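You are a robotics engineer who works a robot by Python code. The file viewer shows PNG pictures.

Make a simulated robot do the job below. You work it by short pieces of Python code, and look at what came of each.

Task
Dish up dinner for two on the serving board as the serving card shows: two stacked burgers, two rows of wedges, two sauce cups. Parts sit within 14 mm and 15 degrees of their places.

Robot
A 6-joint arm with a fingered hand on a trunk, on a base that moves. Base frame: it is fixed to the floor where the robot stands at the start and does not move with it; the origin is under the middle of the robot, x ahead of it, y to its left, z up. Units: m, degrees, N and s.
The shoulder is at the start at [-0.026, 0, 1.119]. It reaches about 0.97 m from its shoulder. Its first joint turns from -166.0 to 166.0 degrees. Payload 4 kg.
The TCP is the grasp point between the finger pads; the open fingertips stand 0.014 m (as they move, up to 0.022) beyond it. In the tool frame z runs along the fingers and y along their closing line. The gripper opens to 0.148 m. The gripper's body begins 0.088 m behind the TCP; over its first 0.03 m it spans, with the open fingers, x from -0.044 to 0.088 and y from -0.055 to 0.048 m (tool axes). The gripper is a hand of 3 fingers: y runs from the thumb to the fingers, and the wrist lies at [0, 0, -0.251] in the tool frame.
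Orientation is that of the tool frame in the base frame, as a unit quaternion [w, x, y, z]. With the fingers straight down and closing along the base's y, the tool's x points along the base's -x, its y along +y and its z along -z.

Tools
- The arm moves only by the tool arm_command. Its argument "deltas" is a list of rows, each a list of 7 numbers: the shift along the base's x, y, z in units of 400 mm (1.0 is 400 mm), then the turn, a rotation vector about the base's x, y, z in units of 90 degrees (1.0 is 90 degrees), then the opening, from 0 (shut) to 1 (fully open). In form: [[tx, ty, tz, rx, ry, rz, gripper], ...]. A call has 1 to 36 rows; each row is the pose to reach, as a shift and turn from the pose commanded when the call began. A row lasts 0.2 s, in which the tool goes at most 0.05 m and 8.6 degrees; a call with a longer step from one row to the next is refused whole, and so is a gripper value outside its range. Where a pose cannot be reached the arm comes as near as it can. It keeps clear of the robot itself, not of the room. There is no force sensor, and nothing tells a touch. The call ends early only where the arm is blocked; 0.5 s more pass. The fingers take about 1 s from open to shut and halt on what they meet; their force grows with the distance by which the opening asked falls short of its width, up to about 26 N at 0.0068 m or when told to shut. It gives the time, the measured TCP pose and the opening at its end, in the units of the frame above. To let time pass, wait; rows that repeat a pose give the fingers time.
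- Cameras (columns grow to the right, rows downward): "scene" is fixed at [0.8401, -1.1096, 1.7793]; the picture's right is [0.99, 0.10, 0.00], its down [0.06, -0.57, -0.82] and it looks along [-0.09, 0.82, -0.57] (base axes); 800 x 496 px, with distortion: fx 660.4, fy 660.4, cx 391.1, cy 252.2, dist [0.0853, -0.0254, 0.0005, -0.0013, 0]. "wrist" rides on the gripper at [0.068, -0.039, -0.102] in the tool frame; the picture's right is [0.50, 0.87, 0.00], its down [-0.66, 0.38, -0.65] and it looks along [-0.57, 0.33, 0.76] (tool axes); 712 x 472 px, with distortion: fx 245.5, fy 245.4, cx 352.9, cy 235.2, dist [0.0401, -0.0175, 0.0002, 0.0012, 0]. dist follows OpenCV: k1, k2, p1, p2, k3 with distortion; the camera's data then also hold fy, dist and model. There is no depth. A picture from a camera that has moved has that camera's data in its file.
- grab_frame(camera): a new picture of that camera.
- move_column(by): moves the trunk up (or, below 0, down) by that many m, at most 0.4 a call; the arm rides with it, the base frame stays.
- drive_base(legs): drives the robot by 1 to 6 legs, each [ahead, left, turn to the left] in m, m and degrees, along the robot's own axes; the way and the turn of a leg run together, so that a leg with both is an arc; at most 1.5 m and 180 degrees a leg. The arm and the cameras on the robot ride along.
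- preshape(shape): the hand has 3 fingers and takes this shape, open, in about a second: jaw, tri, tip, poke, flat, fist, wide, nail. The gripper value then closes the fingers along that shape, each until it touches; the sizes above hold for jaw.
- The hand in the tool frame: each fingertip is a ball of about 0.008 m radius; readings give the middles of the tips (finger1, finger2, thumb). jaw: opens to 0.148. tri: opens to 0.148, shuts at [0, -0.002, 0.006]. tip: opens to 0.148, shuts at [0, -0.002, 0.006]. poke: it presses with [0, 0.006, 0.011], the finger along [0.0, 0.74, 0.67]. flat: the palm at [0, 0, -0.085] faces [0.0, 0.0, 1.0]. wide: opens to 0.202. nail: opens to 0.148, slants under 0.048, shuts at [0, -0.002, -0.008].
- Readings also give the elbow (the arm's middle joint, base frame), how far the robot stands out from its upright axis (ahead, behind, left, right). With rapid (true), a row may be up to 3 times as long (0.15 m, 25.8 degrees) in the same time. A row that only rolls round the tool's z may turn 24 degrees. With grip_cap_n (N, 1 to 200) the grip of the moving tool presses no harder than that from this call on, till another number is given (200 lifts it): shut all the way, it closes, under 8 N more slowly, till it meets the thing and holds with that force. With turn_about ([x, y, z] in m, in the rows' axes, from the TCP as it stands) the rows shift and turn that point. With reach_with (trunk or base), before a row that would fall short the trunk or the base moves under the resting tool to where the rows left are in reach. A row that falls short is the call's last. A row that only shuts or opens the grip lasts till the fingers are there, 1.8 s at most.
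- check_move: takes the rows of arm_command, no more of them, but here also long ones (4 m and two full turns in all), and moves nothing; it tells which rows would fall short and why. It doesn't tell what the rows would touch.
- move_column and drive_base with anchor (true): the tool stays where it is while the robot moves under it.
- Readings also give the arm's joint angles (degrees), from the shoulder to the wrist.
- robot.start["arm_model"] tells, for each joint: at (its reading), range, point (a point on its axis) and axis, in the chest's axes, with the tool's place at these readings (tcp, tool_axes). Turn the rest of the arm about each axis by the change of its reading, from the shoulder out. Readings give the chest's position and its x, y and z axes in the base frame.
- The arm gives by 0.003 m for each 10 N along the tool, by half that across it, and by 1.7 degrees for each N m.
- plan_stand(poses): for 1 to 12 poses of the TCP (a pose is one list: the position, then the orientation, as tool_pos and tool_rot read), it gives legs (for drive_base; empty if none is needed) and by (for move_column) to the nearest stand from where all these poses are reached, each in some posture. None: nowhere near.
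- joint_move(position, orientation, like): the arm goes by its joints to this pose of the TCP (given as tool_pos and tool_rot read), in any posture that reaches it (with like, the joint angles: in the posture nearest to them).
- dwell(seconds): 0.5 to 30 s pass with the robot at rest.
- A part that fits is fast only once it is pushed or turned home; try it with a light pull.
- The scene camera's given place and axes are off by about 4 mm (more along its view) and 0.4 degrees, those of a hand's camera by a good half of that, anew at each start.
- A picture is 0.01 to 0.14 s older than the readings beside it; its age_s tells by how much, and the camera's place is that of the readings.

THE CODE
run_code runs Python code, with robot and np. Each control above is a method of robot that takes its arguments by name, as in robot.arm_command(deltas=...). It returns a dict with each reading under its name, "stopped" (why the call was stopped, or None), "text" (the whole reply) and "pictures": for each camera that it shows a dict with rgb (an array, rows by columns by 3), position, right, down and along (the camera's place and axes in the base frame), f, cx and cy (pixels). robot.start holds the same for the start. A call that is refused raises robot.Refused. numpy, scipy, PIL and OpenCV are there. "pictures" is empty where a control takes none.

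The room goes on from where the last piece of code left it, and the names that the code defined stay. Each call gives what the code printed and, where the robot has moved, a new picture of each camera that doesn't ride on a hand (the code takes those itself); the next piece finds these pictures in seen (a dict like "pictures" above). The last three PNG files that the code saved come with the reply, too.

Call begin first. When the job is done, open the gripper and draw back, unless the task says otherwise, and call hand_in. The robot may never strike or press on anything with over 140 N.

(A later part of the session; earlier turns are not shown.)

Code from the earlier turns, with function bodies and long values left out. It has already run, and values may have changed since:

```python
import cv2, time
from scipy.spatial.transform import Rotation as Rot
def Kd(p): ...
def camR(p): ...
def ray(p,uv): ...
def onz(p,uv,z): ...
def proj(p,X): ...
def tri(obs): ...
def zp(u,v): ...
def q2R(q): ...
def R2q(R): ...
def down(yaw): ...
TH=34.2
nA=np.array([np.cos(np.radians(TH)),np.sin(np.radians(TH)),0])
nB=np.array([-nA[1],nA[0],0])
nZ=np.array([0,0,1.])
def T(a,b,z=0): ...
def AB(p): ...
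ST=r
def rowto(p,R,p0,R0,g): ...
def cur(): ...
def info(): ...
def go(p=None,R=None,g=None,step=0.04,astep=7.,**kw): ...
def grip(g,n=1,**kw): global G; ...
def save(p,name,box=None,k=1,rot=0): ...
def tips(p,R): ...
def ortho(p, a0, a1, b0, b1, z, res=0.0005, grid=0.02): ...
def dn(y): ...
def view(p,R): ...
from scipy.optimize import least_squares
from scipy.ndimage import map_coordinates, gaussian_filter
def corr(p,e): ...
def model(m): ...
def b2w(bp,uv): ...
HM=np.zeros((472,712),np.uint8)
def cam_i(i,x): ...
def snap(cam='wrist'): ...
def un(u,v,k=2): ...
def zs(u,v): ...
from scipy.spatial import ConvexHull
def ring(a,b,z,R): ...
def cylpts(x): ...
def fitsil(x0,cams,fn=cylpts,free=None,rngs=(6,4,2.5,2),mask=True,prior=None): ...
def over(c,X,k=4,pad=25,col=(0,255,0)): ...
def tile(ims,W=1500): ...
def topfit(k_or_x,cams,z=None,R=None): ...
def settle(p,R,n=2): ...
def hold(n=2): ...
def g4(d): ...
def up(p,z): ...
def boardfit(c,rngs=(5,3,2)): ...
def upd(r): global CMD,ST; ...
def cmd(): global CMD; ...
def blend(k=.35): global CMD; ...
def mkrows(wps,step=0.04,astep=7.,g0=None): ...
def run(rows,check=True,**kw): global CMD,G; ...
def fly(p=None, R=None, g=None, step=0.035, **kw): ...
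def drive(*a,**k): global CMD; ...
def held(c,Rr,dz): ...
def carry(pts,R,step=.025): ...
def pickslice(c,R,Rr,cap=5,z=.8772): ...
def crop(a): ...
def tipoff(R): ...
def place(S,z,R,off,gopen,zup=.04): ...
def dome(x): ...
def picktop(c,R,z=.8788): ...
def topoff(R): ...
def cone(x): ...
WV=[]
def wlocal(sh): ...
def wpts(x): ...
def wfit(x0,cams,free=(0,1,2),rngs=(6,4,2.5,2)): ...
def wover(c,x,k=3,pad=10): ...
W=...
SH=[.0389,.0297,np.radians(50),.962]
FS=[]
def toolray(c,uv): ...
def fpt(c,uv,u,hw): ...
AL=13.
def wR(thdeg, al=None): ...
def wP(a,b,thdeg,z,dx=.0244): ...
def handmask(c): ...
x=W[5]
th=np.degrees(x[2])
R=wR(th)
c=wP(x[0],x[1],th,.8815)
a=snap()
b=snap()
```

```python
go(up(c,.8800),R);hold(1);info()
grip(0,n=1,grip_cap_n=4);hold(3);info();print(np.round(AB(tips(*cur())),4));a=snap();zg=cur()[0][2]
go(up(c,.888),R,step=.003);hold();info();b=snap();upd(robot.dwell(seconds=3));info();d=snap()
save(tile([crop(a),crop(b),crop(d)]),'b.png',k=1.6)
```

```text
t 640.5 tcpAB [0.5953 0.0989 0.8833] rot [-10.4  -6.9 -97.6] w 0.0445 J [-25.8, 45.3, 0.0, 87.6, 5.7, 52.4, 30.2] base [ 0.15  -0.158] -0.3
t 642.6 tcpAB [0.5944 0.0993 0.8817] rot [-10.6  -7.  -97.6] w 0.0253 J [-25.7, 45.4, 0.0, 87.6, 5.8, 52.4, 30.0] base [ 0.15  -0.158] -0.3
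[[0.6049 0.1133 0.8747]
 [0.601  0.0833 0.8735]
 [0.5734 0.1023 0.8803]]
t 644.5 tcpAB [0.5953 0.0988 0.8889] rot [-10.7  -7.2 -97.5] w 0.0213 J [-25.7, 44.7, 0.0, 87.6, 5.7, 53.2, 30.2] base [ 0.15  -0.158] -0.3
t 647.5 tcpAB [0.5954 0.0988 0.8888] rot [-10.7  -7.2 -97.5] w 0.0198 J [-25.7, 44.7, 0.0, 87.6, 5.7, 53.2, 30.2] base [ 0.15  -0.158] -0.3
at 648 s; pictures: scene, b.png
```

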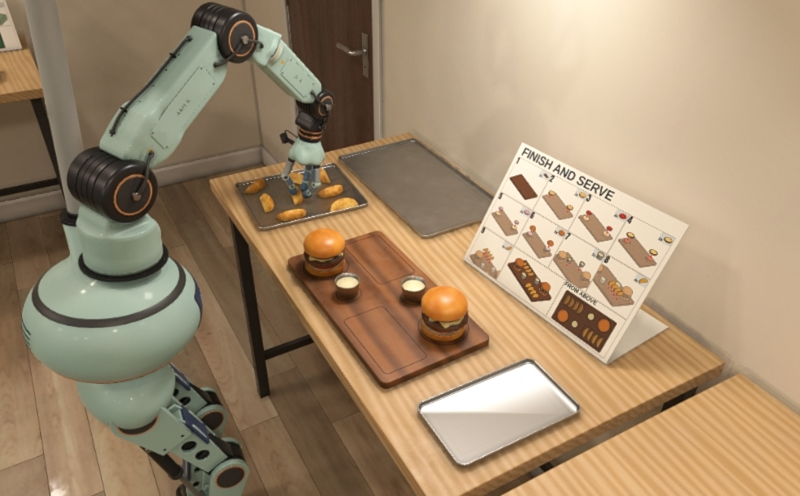

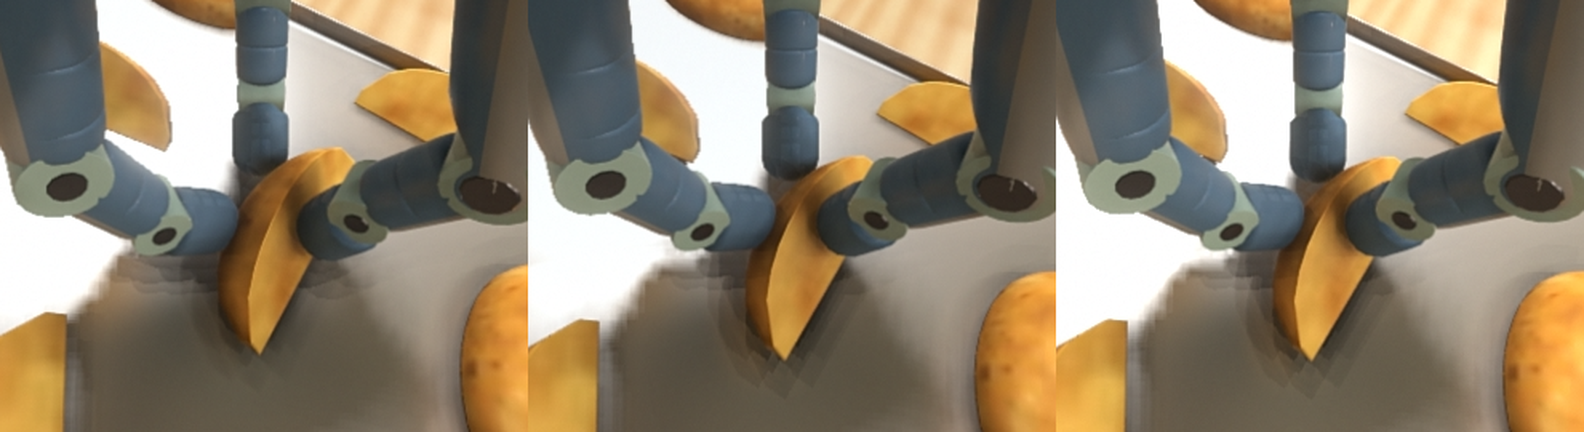

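```python
def wpts(x):
    a,b,th,z=x[:4];q=wlocal(x[4:8])
    if len(x)>8: q=Rot.from_euler('yx',x[8:10]).apply(q-[.015,0,0])+[.015,0,0]
    c,s=np.cos(th),np.sin(th)
    return T(a,b,z)+np.outer(q[:,0]*c-q[:,1]*s,nA)+np.outer(q[:,0]*s+q[:,1]*c,nB)+np.outer(q[:,2],nZ)
def fmask(c):
    im=c['rgb'].astype(int);m=((im[...,2]>im[...,0]+2)|((im[...,1]>im[...,0]+3)))&(im.sum(2)<600)
    m=cv2.morphologyEx(m.astype(np.uint8),cv2.MORPH_OPEN,np.ones((3,3)));c['hm']=cv2.dilate(m,np.ones((9,9)));return c
import inspect
def wfit(x0,cams,free=(0,1,2),rngs=(6,4,2.5,2)):
    x=np.array(x0,float);free=list(free)
    for rng in rngs:
        obs=[]
        for c in cams:
            X=wpts(x);Xc=(X-c['position'])@camR(c).T
            if Xc[:,2].min()<.03 or (np.hypot(Xc[:,0],Xc[:,1])/Xc[:,2]).max()>1.7: continue
            uv=proj(c,X);idx=ConvexHull(uv).vertices;i0=[];i1=[];w=[]
            for i,j in zip(idx,np.roll(idx,-1)):
                n=max(1,int(np.linalg.norm(uv[i]-uv[j])/3))
                for t in (np.arange(n)+.5)/n: i0.append(i);i1.append(j);w.append(t)
            i0=np.array(i0);i1=np.array(i1);w=np.array(w)[:,None];h=uv[i0]*(1-w)+uv[i1]*w;tg=uv[i1]-uv[i0];n=np.c_[tg[:,1],-tg[:,0]];n/=np.linalg.norm(n,axis=1)[:,None]+1e-9
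            lab=cv2.cvtColor(c['rgb'],cv2.COLOR_RGB2LAB).astype(float);ch=gaussian_filter(lab[...,2],.6)
            ts=np.arange(-rng-.8,rng+.81,.2);Sx=h[:,None]+ts[None,:,None]*n[:,None];val=map_coordinates(ch,[Sx[...,1],Sx[...,0]],order=1,mode='nearest')
            gr=val[:,:-8]-val[:,8:];k=gr.argmax(1);o=h+ts[4:-4][k][:,None]*n
            H_,W_=ch.shape;ok=(gr.max(1)>3)&(k>0)&(k<gr.shape[1]-1)&(h[:,0]>5)&(h[:,0]<W_-5)&(h[:,1]>5)&(h[:,1]<H_-5)
            if W_==712: ok&=c.get('hm',HM)[np.clip(o[:,1].astype(int),0,471),np.clip(o[:,0].astype(int),0,711)]==0
            if ok.sum()>5: obs.append((c,i0[ok],i1[ok],w[ok],o[ok],n[ok]))
        def res(y):
            xx=x.copy();xx[free]=y;X=wpts(xx);return np.concatenate([((proj(c,X[i]*(1-w)+X[j]*w)-o)*n).sum(1) for c,i,j,w,o,n in obs])
        s=least_squares(res,x[free],loss='soft_l1',f_scale=.5,x_scale=np.array([.001,.001,.02,.001,.001,.001,.02,.01,.02,.02])[free]);x[free]=s.x
    return x,np.median(np.abs(s.fun))
def wstr(x): return '%s th %.1f z %.4f %s'%(np.round(x[:2],4),np.degrees(x[2]),x[3],np.round(np.degrees(x[8:]),1))
ims=[];x=W[5].copy()
for c_ in (a,b,d):
    x,e=wfit(x,[fmask(c_)],free=(0,1,2,3));print(wstr(x),e);ims.append(wover(c_,x,k=4,pad=20))
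save(tile(ims,1600),'a.png');upd(robot.dwell(seconds=4));info()
```

```text
[0.5699 0.1022] th -8.0 z 0.8693 [] 0.181307640050646
[0.569  0.1044] th -10.0 z 0.8730 [] 0.1313525706120314
[0.5689 0.1047] th -10.6 z 0.8728 [] 0.18713851115332275
t 651.5 tcpAB [0.5954 0.0988 0.8888] rot [-10.7  -7.2 -97.5] w 0.0201 J [-25.7, 44.7, 0.0, 87.6, 5.7, 53.2, 30.2] base [ 0.15  -0.158] -0.3
at 652 s; pictures: scene, a.png
```

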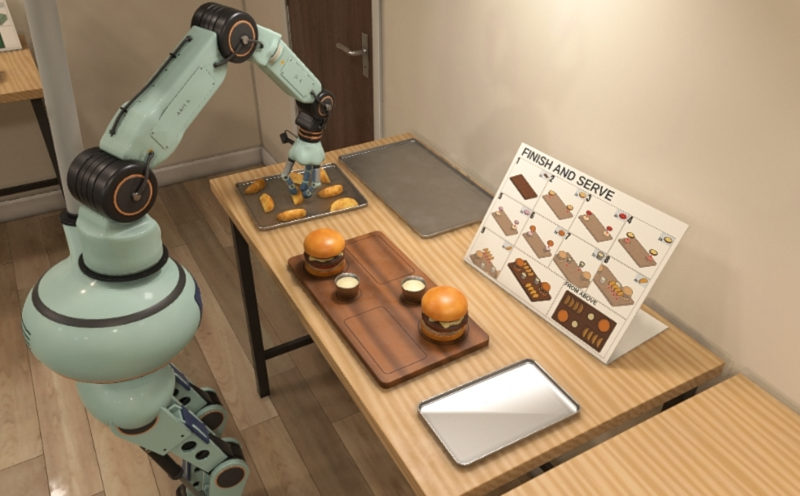

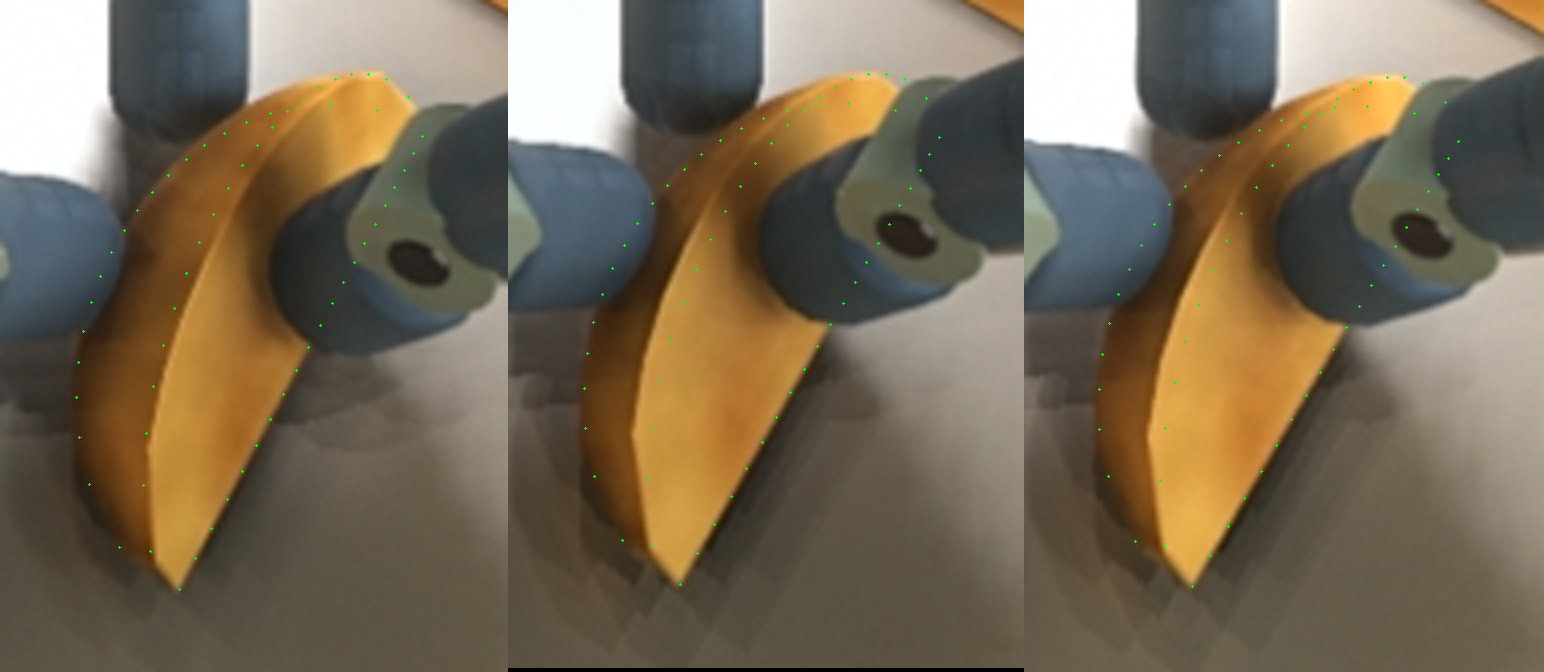

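```python
ims=[]
for c_ in (a,d):
    x2,e=wfit(np.r_[x,0,0],[c_],free=(0,1,2,3,8,9));print(wstr(x2),e,wpts(x2)[:,2].min());ims.append(wover(c_,x2,k=4,pad=20))
go(up(c,.8825),R,step=.002);hold(1);grip(g4(.046),n=3);fly(up(c,.91),R,step=.008)
e_=fmask(snap());x,e=wfit(W[5],[e_]);print(wstr(x),e);ims.append(wover(e_,x,k=4,pad=20));W[5]=x
save(tile(ims,1600),'a.png')
upd(robot.preshape(shape='nail'));G=1.;NS=[]
for w_ in (.048,.036,.024):
    grip(g4(w_),n=5);print(ST['grip_width'],ST['fingertips']);NS.append(snap())
save(tile([n_['rgb'][::-1,::-1][150:380,150:580] for n_ in NS],900),'b.png',k=1.8)
```

```text
[0.5699 0.1025] th -8.3 z 0.8698 [0.7 1.1] 0.2313224438848649 0.8691061143503542
[0.5691 0.1054] th -10.9 z 0.8741 [0.3 2.9] 0.1809415668090359 0.8721140606818685
[0.5678 0.1024] th -9.9 z 0.8680 [] 0.2067240271435526
0.0492 [[0.0281, 0.0156, -0.0076], [-0.0275, 0.0159, -0.008], [0.0002, -0.0319, -0.0081]]
0.0352 [[0.0225, 0.013, -0.0071], [-0.0223, 0.0131, -0.0083], [0.0003, -0.0261, -0.0081]]
0.0245 [[0.017, 0.0095, -0.0087], [-0.0172, 0.0099, -0.0086], [0.0007, -0.0202, -0.0089]]
at 664 s; pictures: scene, a.png, b.png
```

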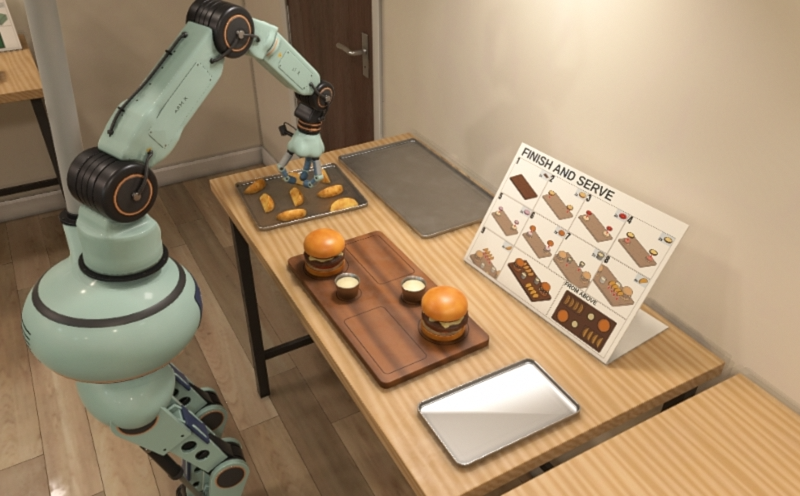

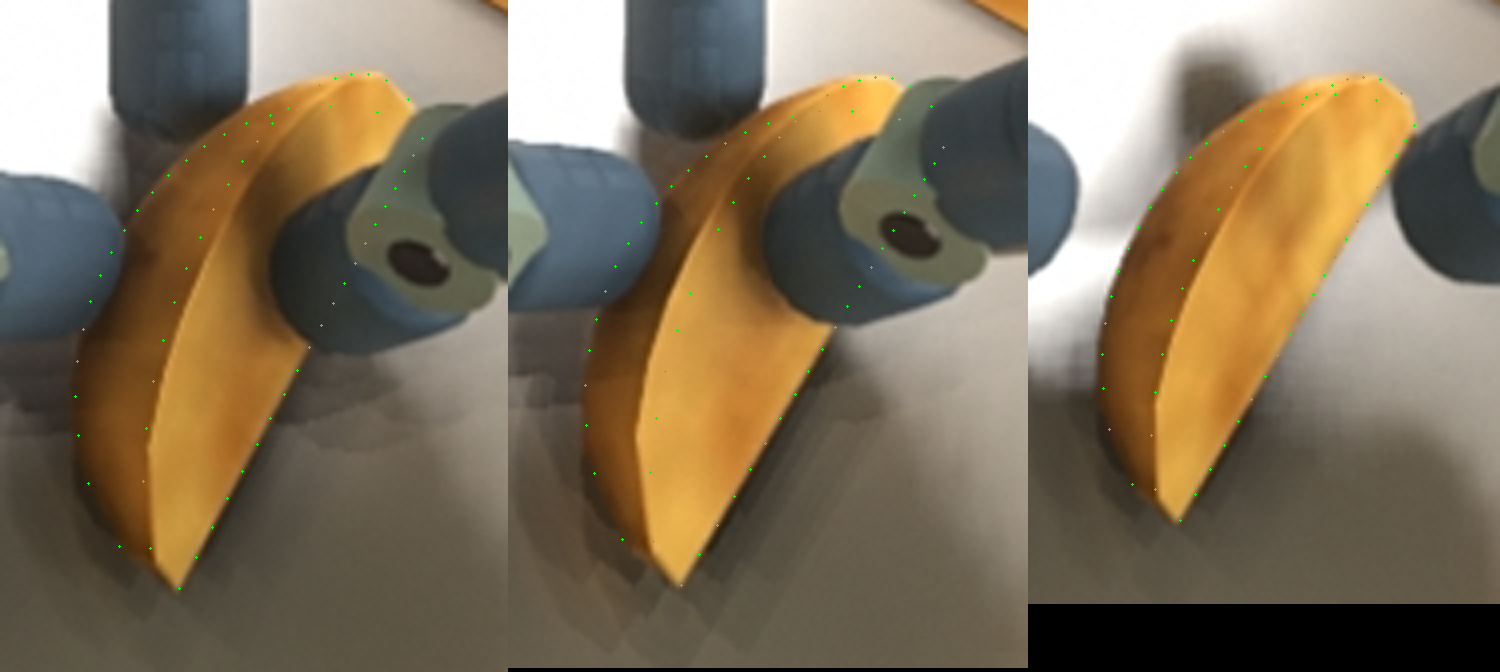

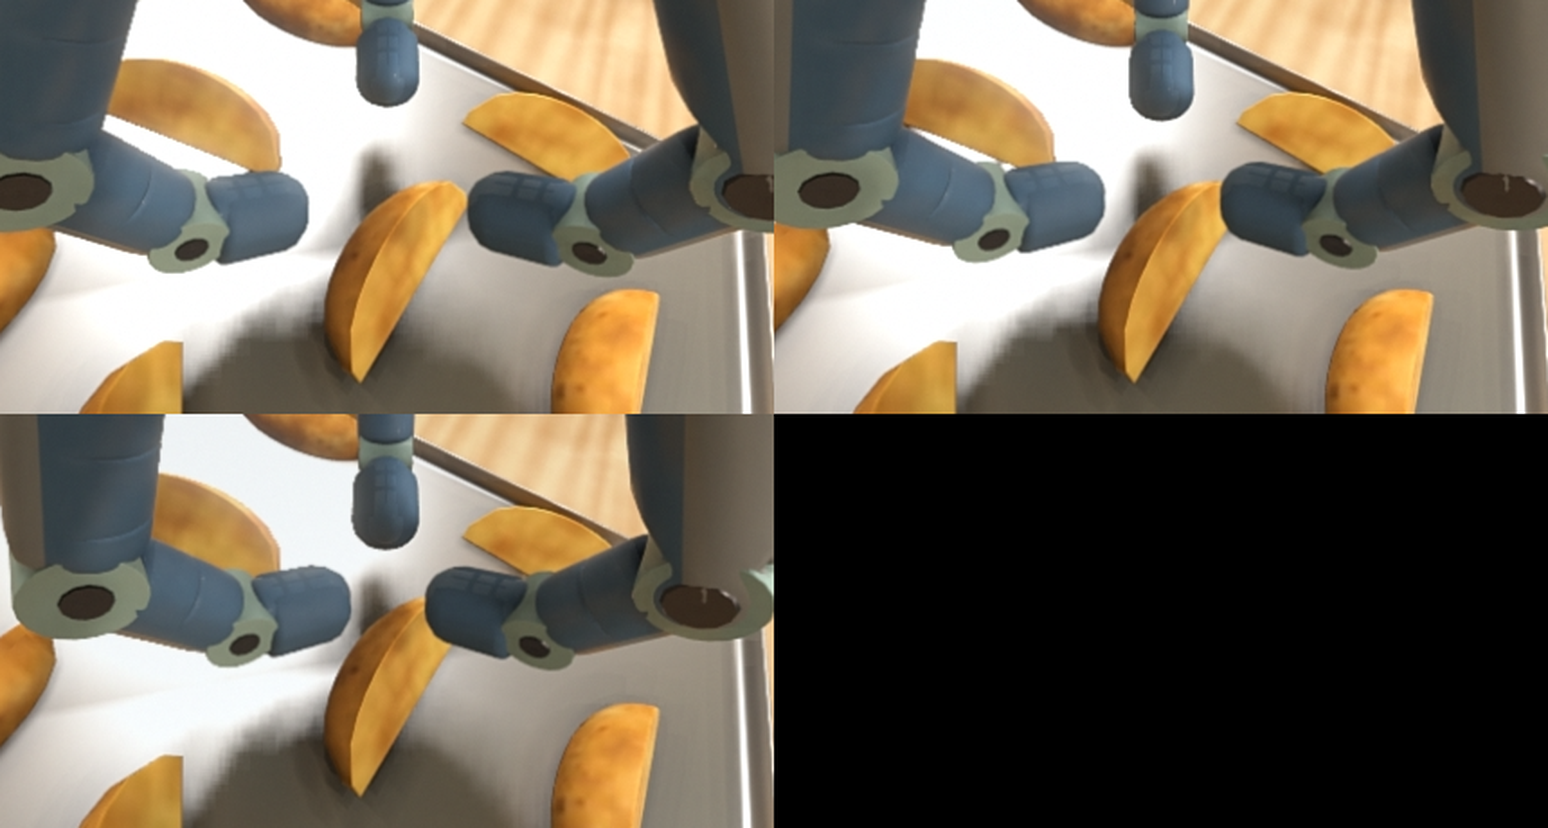

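```python
upd(robot.preshape(shape='jaw'));G=1.
def geom(al,hf=.007,rho=.007):
    al=np.radians(al);r=.021
    for i in range(20):
        s=.866*r;rs=.0297*np.sqrt(1-(.962*s/.0389)**2);xf=np.sqrt((rs+.0076)**2-hf**2)
        r=(rho+xf*.766-hf*.643)/(1.5*np.cos(al)*.766+1.5*np.sin(al)*.643)
    xc=xf-.5*r*np.cos(al);zc=hf+.5*r*np.sin(al);return xc+.006*np.sin(al),.8655+zc+.006*np.cos(al),r
print([np.round(geom(a_),4) for a_ in (0,5,13)])
def look(k,z=.925,al=0):
    x=W[k];th=np.degrees(x[2]);R=wR(th,al);fly(wP(x[0],x[1],th,z),R,g=g4(.046));e_=fmask(snap());x,e=wfit(W[k],[e_]);W[k]=x;print('wedge',k,wstr(x),round(e,2));return e_
def trial(k,al,cap,dz=-.0008,lift=.010,ddx=0.,gclose=0.,relax=None):
    x=W[k];th=np.degrees(x[2]);R=wR(th,al);dx,z,r=geom(al);c=wP(x[0],x[1],th,z+dz,dx+ddx)
    fly(up(c,.905),R,g=g4(.046),step=.012);fly(up(c,.89),R,step=.008);go(c,R,step=.004);hold(2);print('z',round(c[2],4),ST['tool_pos'][2])
    grip(gclose,n=1,grip_cap_n=cap);hold(3);print(ST['tool_pos'][2],ST['grip_width'],ST['fingertips']);a=snap()
    if relax is not None: grip(g4(ST['grip_width']-relax),n=3);print('relaxed',ST['grip_width'],ST['fingertips'])
    go(c+[0,0,lift],R,step=.003);hold();print(ST['tool_pos'][2],ST['grip_width'],ST['fingertips']);b=snap();upd(robot.dwell(seconds=3));print(ST['grip_width']);d=snap()
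    save(tile([q['rgb'][::-1,::-1][170:380,260:480] for q in (a,b,d)]),'b.png',k=2.4);return c,R
def putback(c,R,g=.046):
    go(c+[0,0,.001],R,step=.002);hold(1);grip(g4(g),n=3);fly(up(c,.91),R,step=.008)
look(5);c,R=trial(5,5,4)
```

```text
[array([0.0205, 0.8785, 0.0238]), array([0.0222, 0.8795, 0.0225]), array([0.0245, 0.8807, 0.021 ])]
wedge 5 [0.568  0.1023] th -10.2 z 0.8680 [] 0.2
z 0.8787 0.8805
0.8809 0.0253 [[0.0165, 0.0105, 0.0049], [-0.0169, 0.01, 0.0063], [0.0, -0.0208, 0.0063]]
0.8886 0.0186 [[0.0121, 0.0077, 0.0054], [-0.0131, 0.0072, 0.0053], [-0.0009, -0.0153, 0.0046]]
0.0187
at 678 s; pictures: scene, b.png
```

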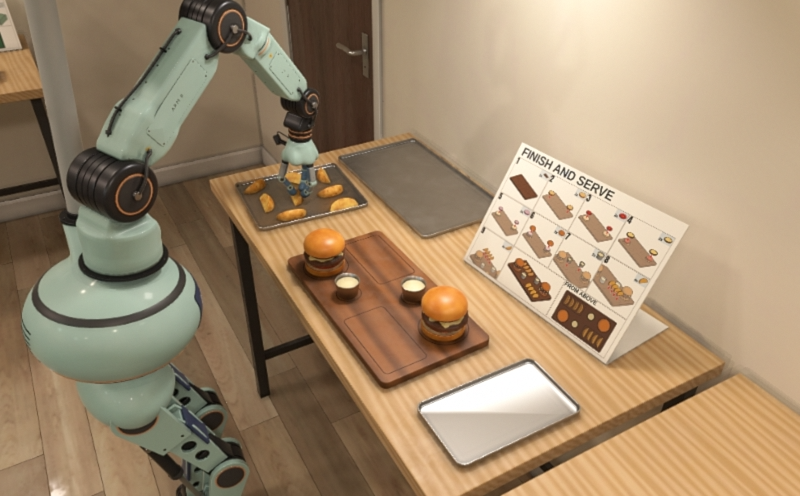

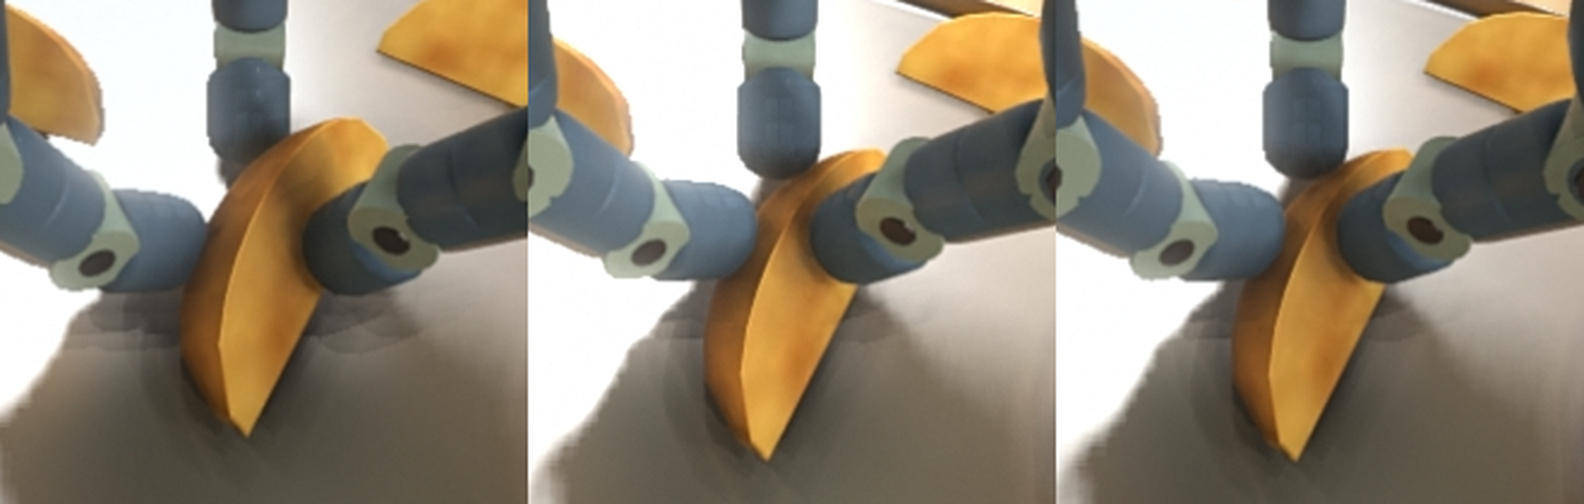

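```python
putback(c,R);look(5)
fly(up(c,.93),R);upd(robot.preshape(shape='nail'));G=1.;grip(g4(.046),n=5);print(ST['grip_width'],ST['fingertips'])
x=W[5];th=np.degrees(x[2]);R=wR(th,0);c=wP(x[0],x[1],th,.87,.0195)
fly(up(c,.895),R,step=.012);fly(up(c,.878),R,step=.006)
for z in np.arange(.875,.860,-.001):
    go(up(c,z),R);hold(1);dz=ST['tool_pos'][2]-z;print(round(z,4),ST['tool_pos'][2],round(dz,4),ST['grip_width'],np.array(ST['fingertips'])[:,2])
    if dz>.0022 or np.mean(np.array(ST['fingertips'])[:,2])<-.0105:break
a=snap();save(a,'a.png',k=2,rot=180)
```

```text
wedge 5 [0.567  0.1046] th -8.8 z 0.8680 [] 0.19
0.0468 [[0.0258, 0.0154, -0.0072], [-0.0269, 0.015, -0.0087], [0.0005, -0.031, -0.008]]
0.875 0.8747 -0.0003 0.0468 [-0.0072 -0.0087 -0.008 ]
0.874 0.8732 -0.0008 0.0468 [-0.0072 -0.0087 -0.008 ]
0.873 0.8732 0.0002 0.0468 [-0.0072 -0.0087 -0.008 ]
0.872 0.8728 0.0008 0.0468 [-0.0072 -0.0087 -0.008 ]
0.871 0.8712 0.0002 0.0468 [-0.0072 -0.0087 -0.008 ]
0.87 0.8705 0.0005 0.0468 [-0.0072 -0.0087 -0.008 ]
0.869 0.8694 0.0004 0.0468 [-0.0072 -0.0087 -0.008 ]
0.868 0.8676 -0.0004 0.0468 [-0.0072 -0.0087 -0.008 ]
0.867 0.867 0.0 0.0468 [-0.0072 -0.0087 -0.008 ]
0.866 0.865 -0.001 0.0468 [-0.0072 -0.0087 -0.008 ]
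0.865 0.8651 0.0001 0.0468 [-0.0072 -0.0087 -0.008 ]
0.864 0.864 0.0 0.0468 [-0.0072 -0.0087 -0.008 ]
0.863 0.8637 0.0007 0.0473 [-0.0076 -0.0087 -0.008 ]
0.862 0.863 0.001 0.0425 [-0.0085 -0.0095 -0.009 ]
0.861 0.8645 0.0035 0.0475 [-0.008  -0.0087 -0.0079]
at 704 s; pictures: scene, a.png
```

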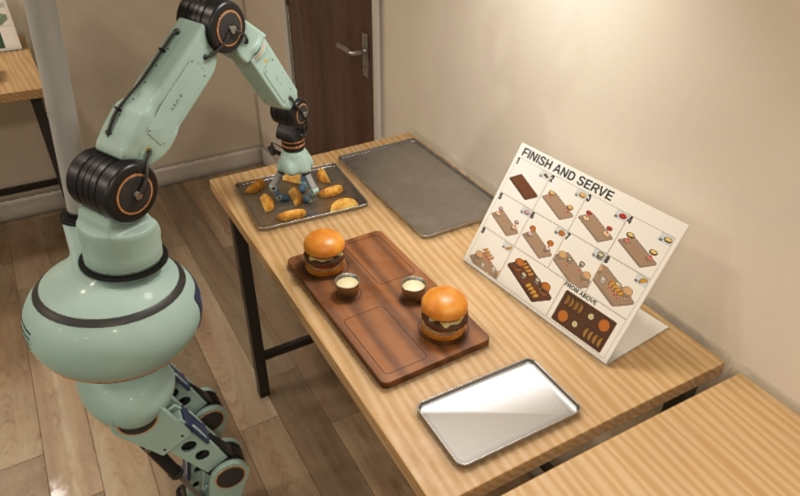

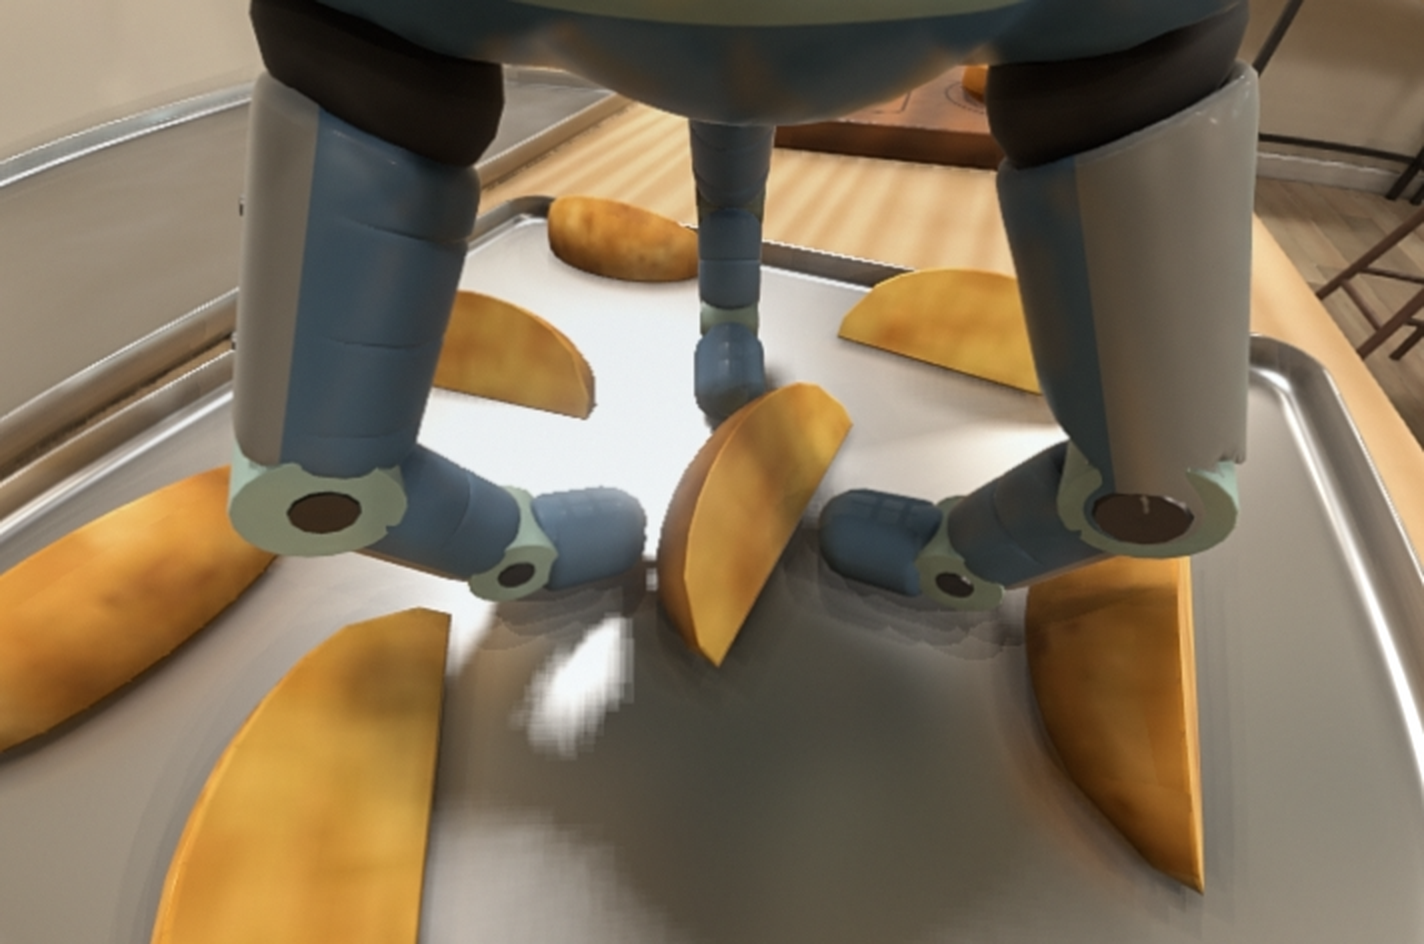

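```python
go(up(c,.863),R);hold(1);print(ST['tool_pos'][2])
grip(0,n=1,grip_cap_n=5);hold(3);print(ST['tool_pos'][2],ST['grip_width'],ST['fingertips']);a=snap()
go(up(c,.875),R,step=.004);hold();print(ST['tool_pos'][2],ST['grip_width'],ST['fingertips']);b=snap();upd(robot.dwell(seconds=3));print(ST['grip_width']);d=snap()
save(tile([q['rgb'][::-1,::-1][150:360,260:480] for q in (a,b,d)]),'b.png',k=2.4)
```

```text
0.8653
0.8647 0.0331 [[0.0196, 0.0129, -0.0093], [-0.0191, 0.0129, -0.0094], [0.0001, -0.025, -0.0082]]
0.8768 0.0185 [[0.0122, 0.008, -0.0087], [-0.012, 0.0076, -0.0095], [0.0007, -0.0173, -0.0097]]
0.0174
at 712 s; pictures: scene, b.png
```

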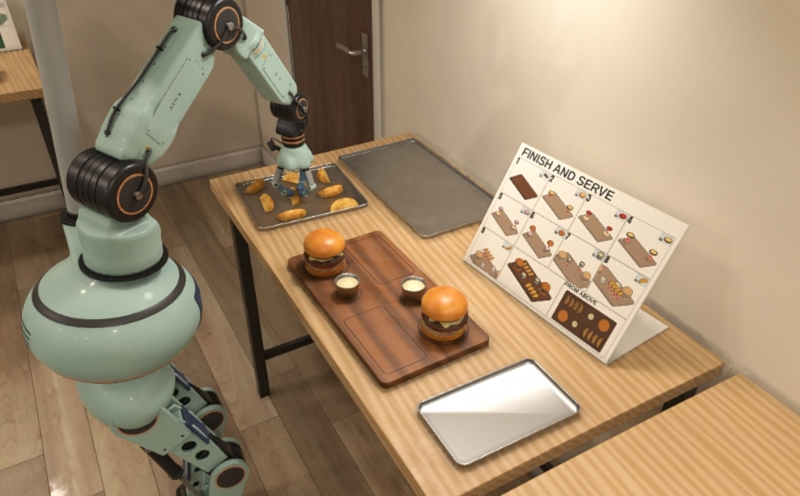

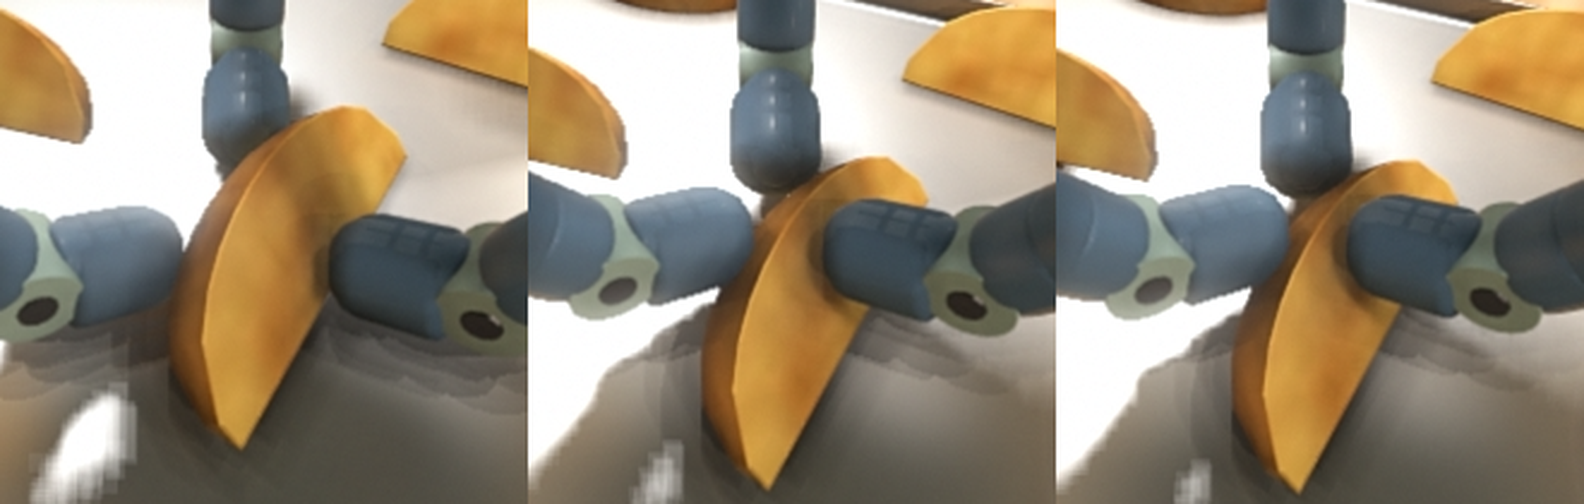

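```python
go(up(c,.870),R,step=.002);grip(g4(.046),n=3);fly(up(c,.93),R,step=.008)
upd(robot.preshape(shape='jaw'));G=1.
look(5);c,R=trial(5,13,12,gclose=g4(.0235))
```

```text
wedge 5 [0.5633 0.109 ] th -9.2 z 0.8680 [] 0.32
z 0.8799 0.8831
0.8832 0.0257 [[0.0096, 0.0069, 0.0014], [-0.011, 0.0075, 0.0037], [-0.0003, -0.0209, 0.0045]]
0.8908 0.0251 [[0.0172, 0.0109, 0.0056], [-0.0164, 0.0097, 0.0057], [0.0001, -0.0197, 0.0063]]
0.0251
at 730 s; pictures: scene, b.png
```

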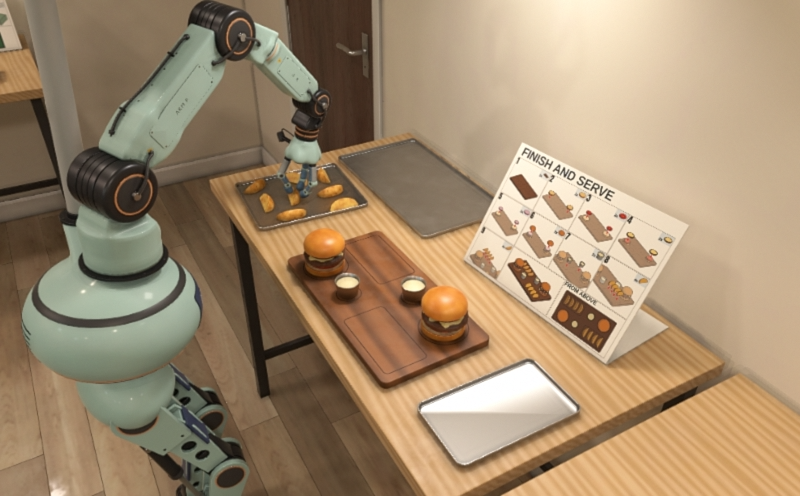

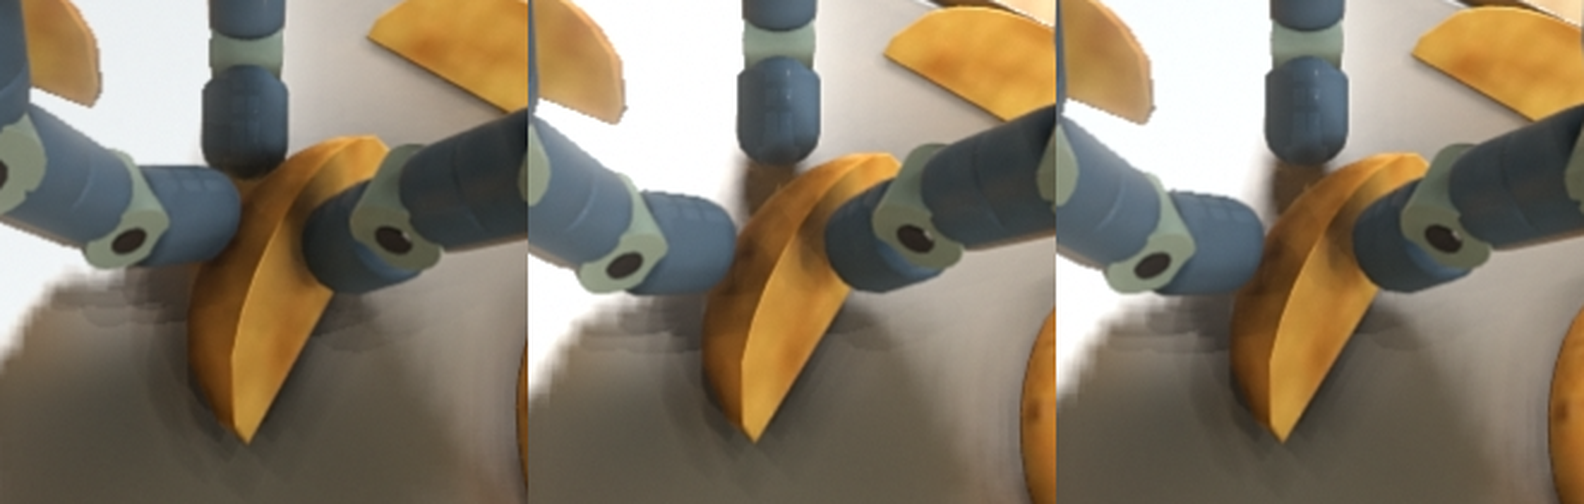

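```python
grip(g4(.046),n=3);fly(up(c,.92),R,step=.008);e_=look(5)
def eR(thdeg,be=0.):   # end pinch: thumb on the skin side, raised by be
    return Rot.from_euler('z',TH+thdeg,degrees=True)*Rot.from_euler('y',-be,degrees=True)*down(90)
def eP(a,b,thdeg,z,be=0.,xb=.010,r=.051):   # z: height of the two fingertip middles
    t=np.radians(thdeg);return T(a+xb*np.cos(t),b+xb*np.sin(t),z)-eR(thdeg,be).apply([0,r/2,.006])
ims=[wover(e_,W[5],k=6,pad=15)]
for k in W:
    x=W[k];th=np.degrees(x[2]);R_=eR(th);p=eP(x[0],x[1],th,.8725)
    print(k,round(th+90,1),np.round(AB(p+R_.apply(np.array([[.866,.5,0],[-.866,.5,0],[0,-1,0]])*.057))[:,:2],3).tolist())
save(tile(ims),'a.png')
```

```text
wedge 5 [0.5623 0.1091] th -12.5 z 0.8680 [] 0.19
1 30.6 [[0.457, 0.185], [0.542, 0.236], [0.543, 0.137]]
2 126.5 [[0.64, 0.151], [0.581, 0.23], [0.679, 0.241]]
3 258.5 [[0.706, 0.224], [0.686, 0.127], [0.612, 0.193]]
4 82.0 [[0.487, 0.059], [0.501, 0.157], [0.579, 0.096]]
5 77.5 [[0.558, 0.059], [0.58, 0.156], [0.653, 0.089]]
6 4.2 [[0.624, 0.084], [0.723, 0.091], [0.68, 0.003]]
7 -8.1 [[0.487, 0.03], [0.584, 0.016], [0.523, -0.061]]
8 179.2 [[0.719, -0.005], [0.621, -0.004], [0.671, 0.081]]
at 734 s; pictures: scene, a.png
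```

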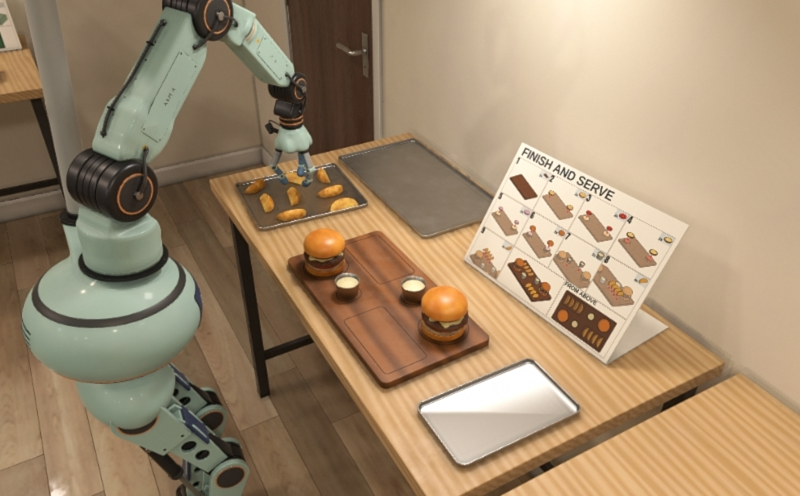

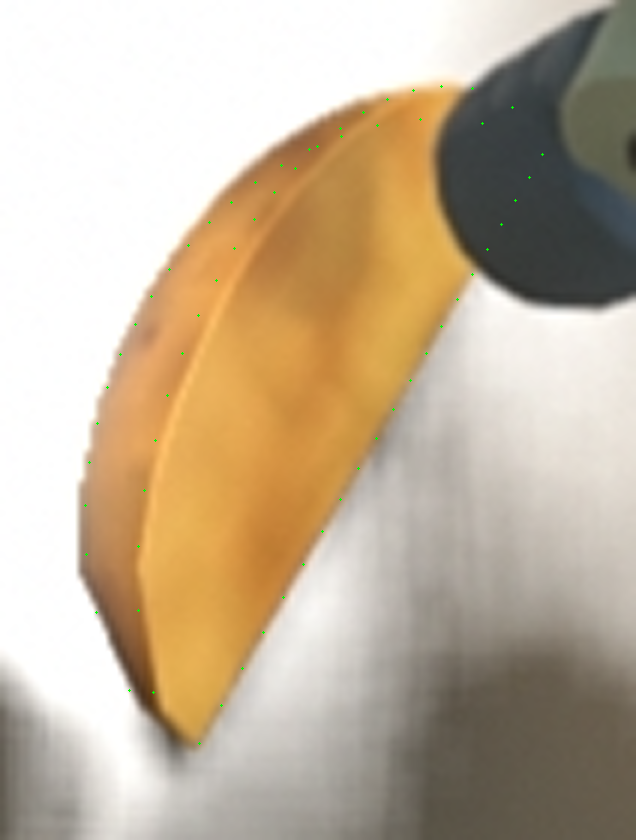

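```python
x=W[5];th=np.degrees(x[2]);R=wR(th,10);c=wP(x[0],x[1],th,.8815,.031)
fly(up(c,.905),R,g=g4(.052),step=.012);fly(up(c,.89),R,step=.008);go(c,R,step=.004);hold(2);print(ST['tool_pos'][2])
grip(0,n=1,grip_cap_n=3);hold(3);print(ST['tool_pos'][2],ST['grip_width'],ST['fingertips']);a=snap()
go(c+[0,0,.01],R,step=.003);hold();print(ST['tool_pos'][2],ST['grip_width'],ST['fingertips']);b=snap();upd(robot.dwell(seconds=3));print(ST['grip_width']);d=snap()
save(tile([q['rgb'][::-1,::-1][170:380,260:480] for q in (a,b,d)]),'b.png',k=2.4)
```

```text
0.882
0.8814 0.0193 [[0.0057, 0.004, 0.0049], [-0.0051, 0.0043, 0.0056], [0.0004, -0.0277, 0.0064]]
0.8908 0.0064 [[0.0063, 0.0033, 0.007], [-0.0069, 0.0028, 0.0082], [0.0002, -0.0182, 0.0054]]
0.0067
at 746 s; pictures: scene, b.png
```

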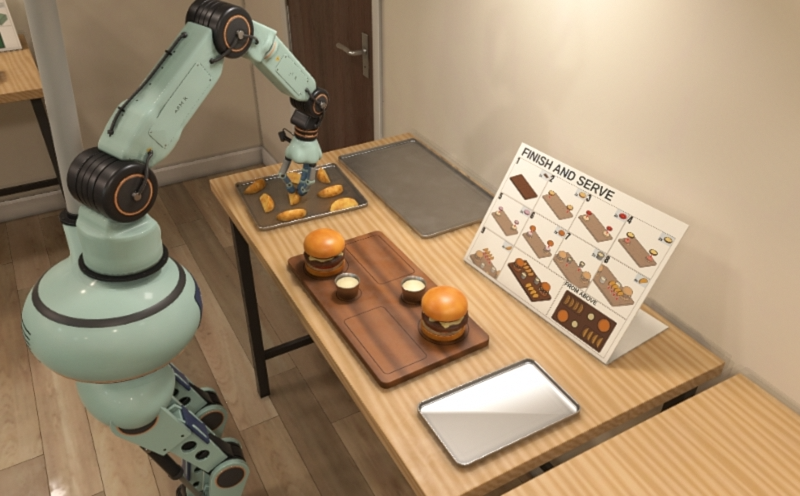

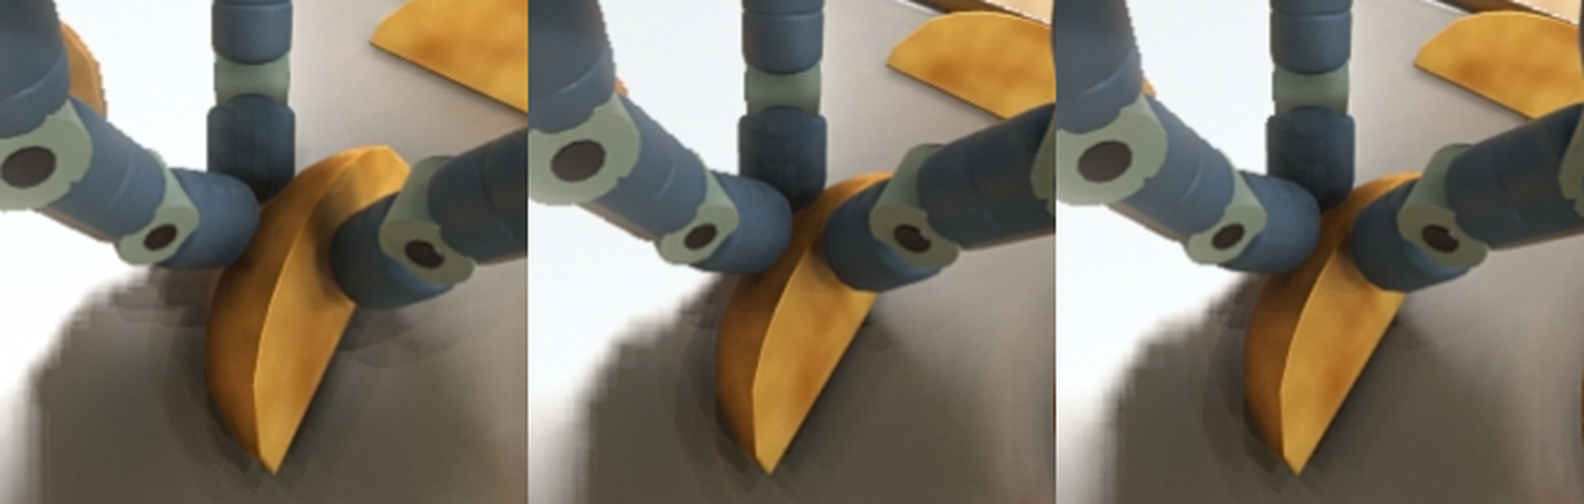

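```python
grip(g4(.05),n=3);fly(up(c,.92),R,step=.008);look(5)
x=W[5];th=np.degrees(x[2]);R=wR(th,16);c=wP(x[0],x[1],th,.8835,.0325)
fly(up(c,.905),R,g=g4(.052),step=.012);fly(up(c,.892),R,step=.008);go(c,R,step=.004);hold(2);print(ST['tool_pos'][2])
grip(g4(.034),n=4,grip_cap_n=2);print(ST['grip_width'],ST['fingertips'])
go(up(c,.8815),R);hold(1)
grip(0,n=1,grip_cap_n=2);hold(2);print(ST['tool_pos'][2],ST['grip_width'],ST['fingertips']);go(up(c,.8795),R);hold(2);print(ST['tool_pos'][2],ST['grip_width'],ST['fingertips'],np.round(AB(tips(*cur())),4));a=snap()
go(up(c,.890),R,step=.003);hold();print(ST['tool_pos'][2],ST['grip_width'],ST['fingertips']);b=snap();upd(robot.dwell(seconds=3));print(ST['grip_width']);d=snap()
save(tile([q['rgb'][::-1,::-1][170:380,260:480] for q in (a,b,d)]),'b.png',k=2.4)
```

```text
wedge 5 [0.5647 0.1129] th -17.5 z 0.8680 [] 0.24
0.8843
0.0346 [[0.022, 0.0127, 0.0055], [-0.0206, 0.013, 0.0049], [-0.0001, -0.0252, 0.0053]]
0.8821 0.0222 [[0.0164, 0.0095, 0.0063], [-0.017, 0.0099, 0.0059], [0.0002, -0.0197, 0.0065]]
0.8823 0.0225 [[0.0164, 0.0095, 0.0063], [-0.0161, 0.0091, 0.0057], [0.0002, -0.0197, 0.0065]] [[0.6082 0.1159 0.8736]
 [0.5981 0.085  0.8744]
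 [0.5765 0.1091 0.8814]]
0.8903 0.0178 [[0.0123, 0.0073, 0.0037], [-0.0127, 0.0069, 0.0049], [0.0001, -0.0148, 0.0053]]
0.0172
at 766 s; pictures: scene, b.png
```

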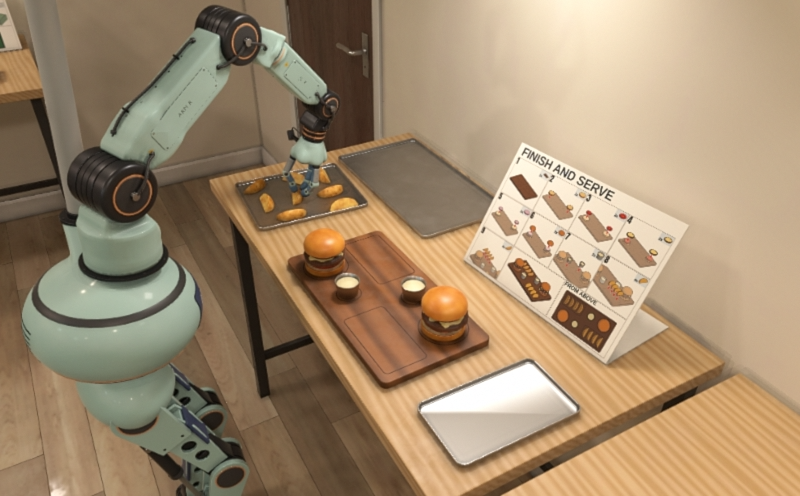

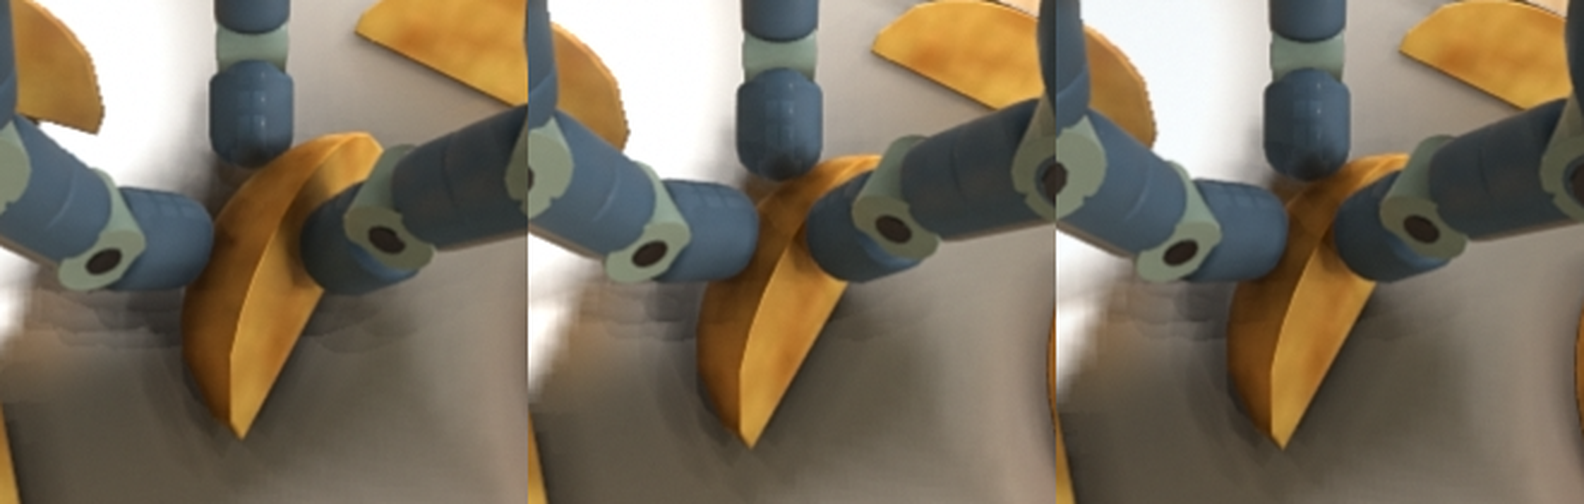

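```python
grip(g4(.05),n=3);fly(up(c,.92),R,step=.008);look(5)
x=W[5];th=np.degrees(x[2]);R=wR(th,15);c=wP(x[0],x[1],th,.8812,.0325)
fly(up(c,.905),R,g=g4(.050),step=.012);fly(up(c,.892),R,step=.008);go(c,R,step=.004);hold(2);print(ST['tool_pos'][2])
grip(0,n=1,grip_cap_n=3);hold(2);print(ST['tool_pos'][2],ST['grip_width'],ST['fingertips']);go(up(c,.879),R);hold(2);print(ST['tool_pos'][2],ST['grip_width'],ST['fingertips'],np.round(AB(tips(*cur())),4));a=snap()
go(up(c,.890),R,step=.003);hold();print(ST['tool_pos'][2],ST['grip_width'],ST['fingertips']);b=snap();upd(robot.dwell(seconds=3));print(ST['grip_width']);d=snap()
save(tile([q['rgb'][::-1,::-1][170:380,260:480] for q in (a,b,d)]),'b.png',k=2.4)
```

```text
wedge 5 [0.5707 0.1107] th -18.1 z 0.8680 [] 0.23
0.8838
0.8827 0.0188 [[0.0059, 0.0034, 0.0063], [-0.007, 0.0042, 0.0059], [-0.0001, -0.0257, 0.0059]]
0.8806 0.0189 [[0.0059, 0.0034, 0.0063], [-0.0074, 0.0044, 0.0051], [0.0, -0.0263, 0.0058]] [[0.6055 0.1053 0.8736]
 [0.6026 0.0923 0.8745]
 [0.5765 0.1086 0.8817]]
0.8906 0.0089 [[0.0054, 0.0021, 0.0074], [-0.0061, 0.0027, 0.0061], [-0.0004, -0.0205, 0.0072]]
0.0086
at 784 s; pictures: scene, b.png
```

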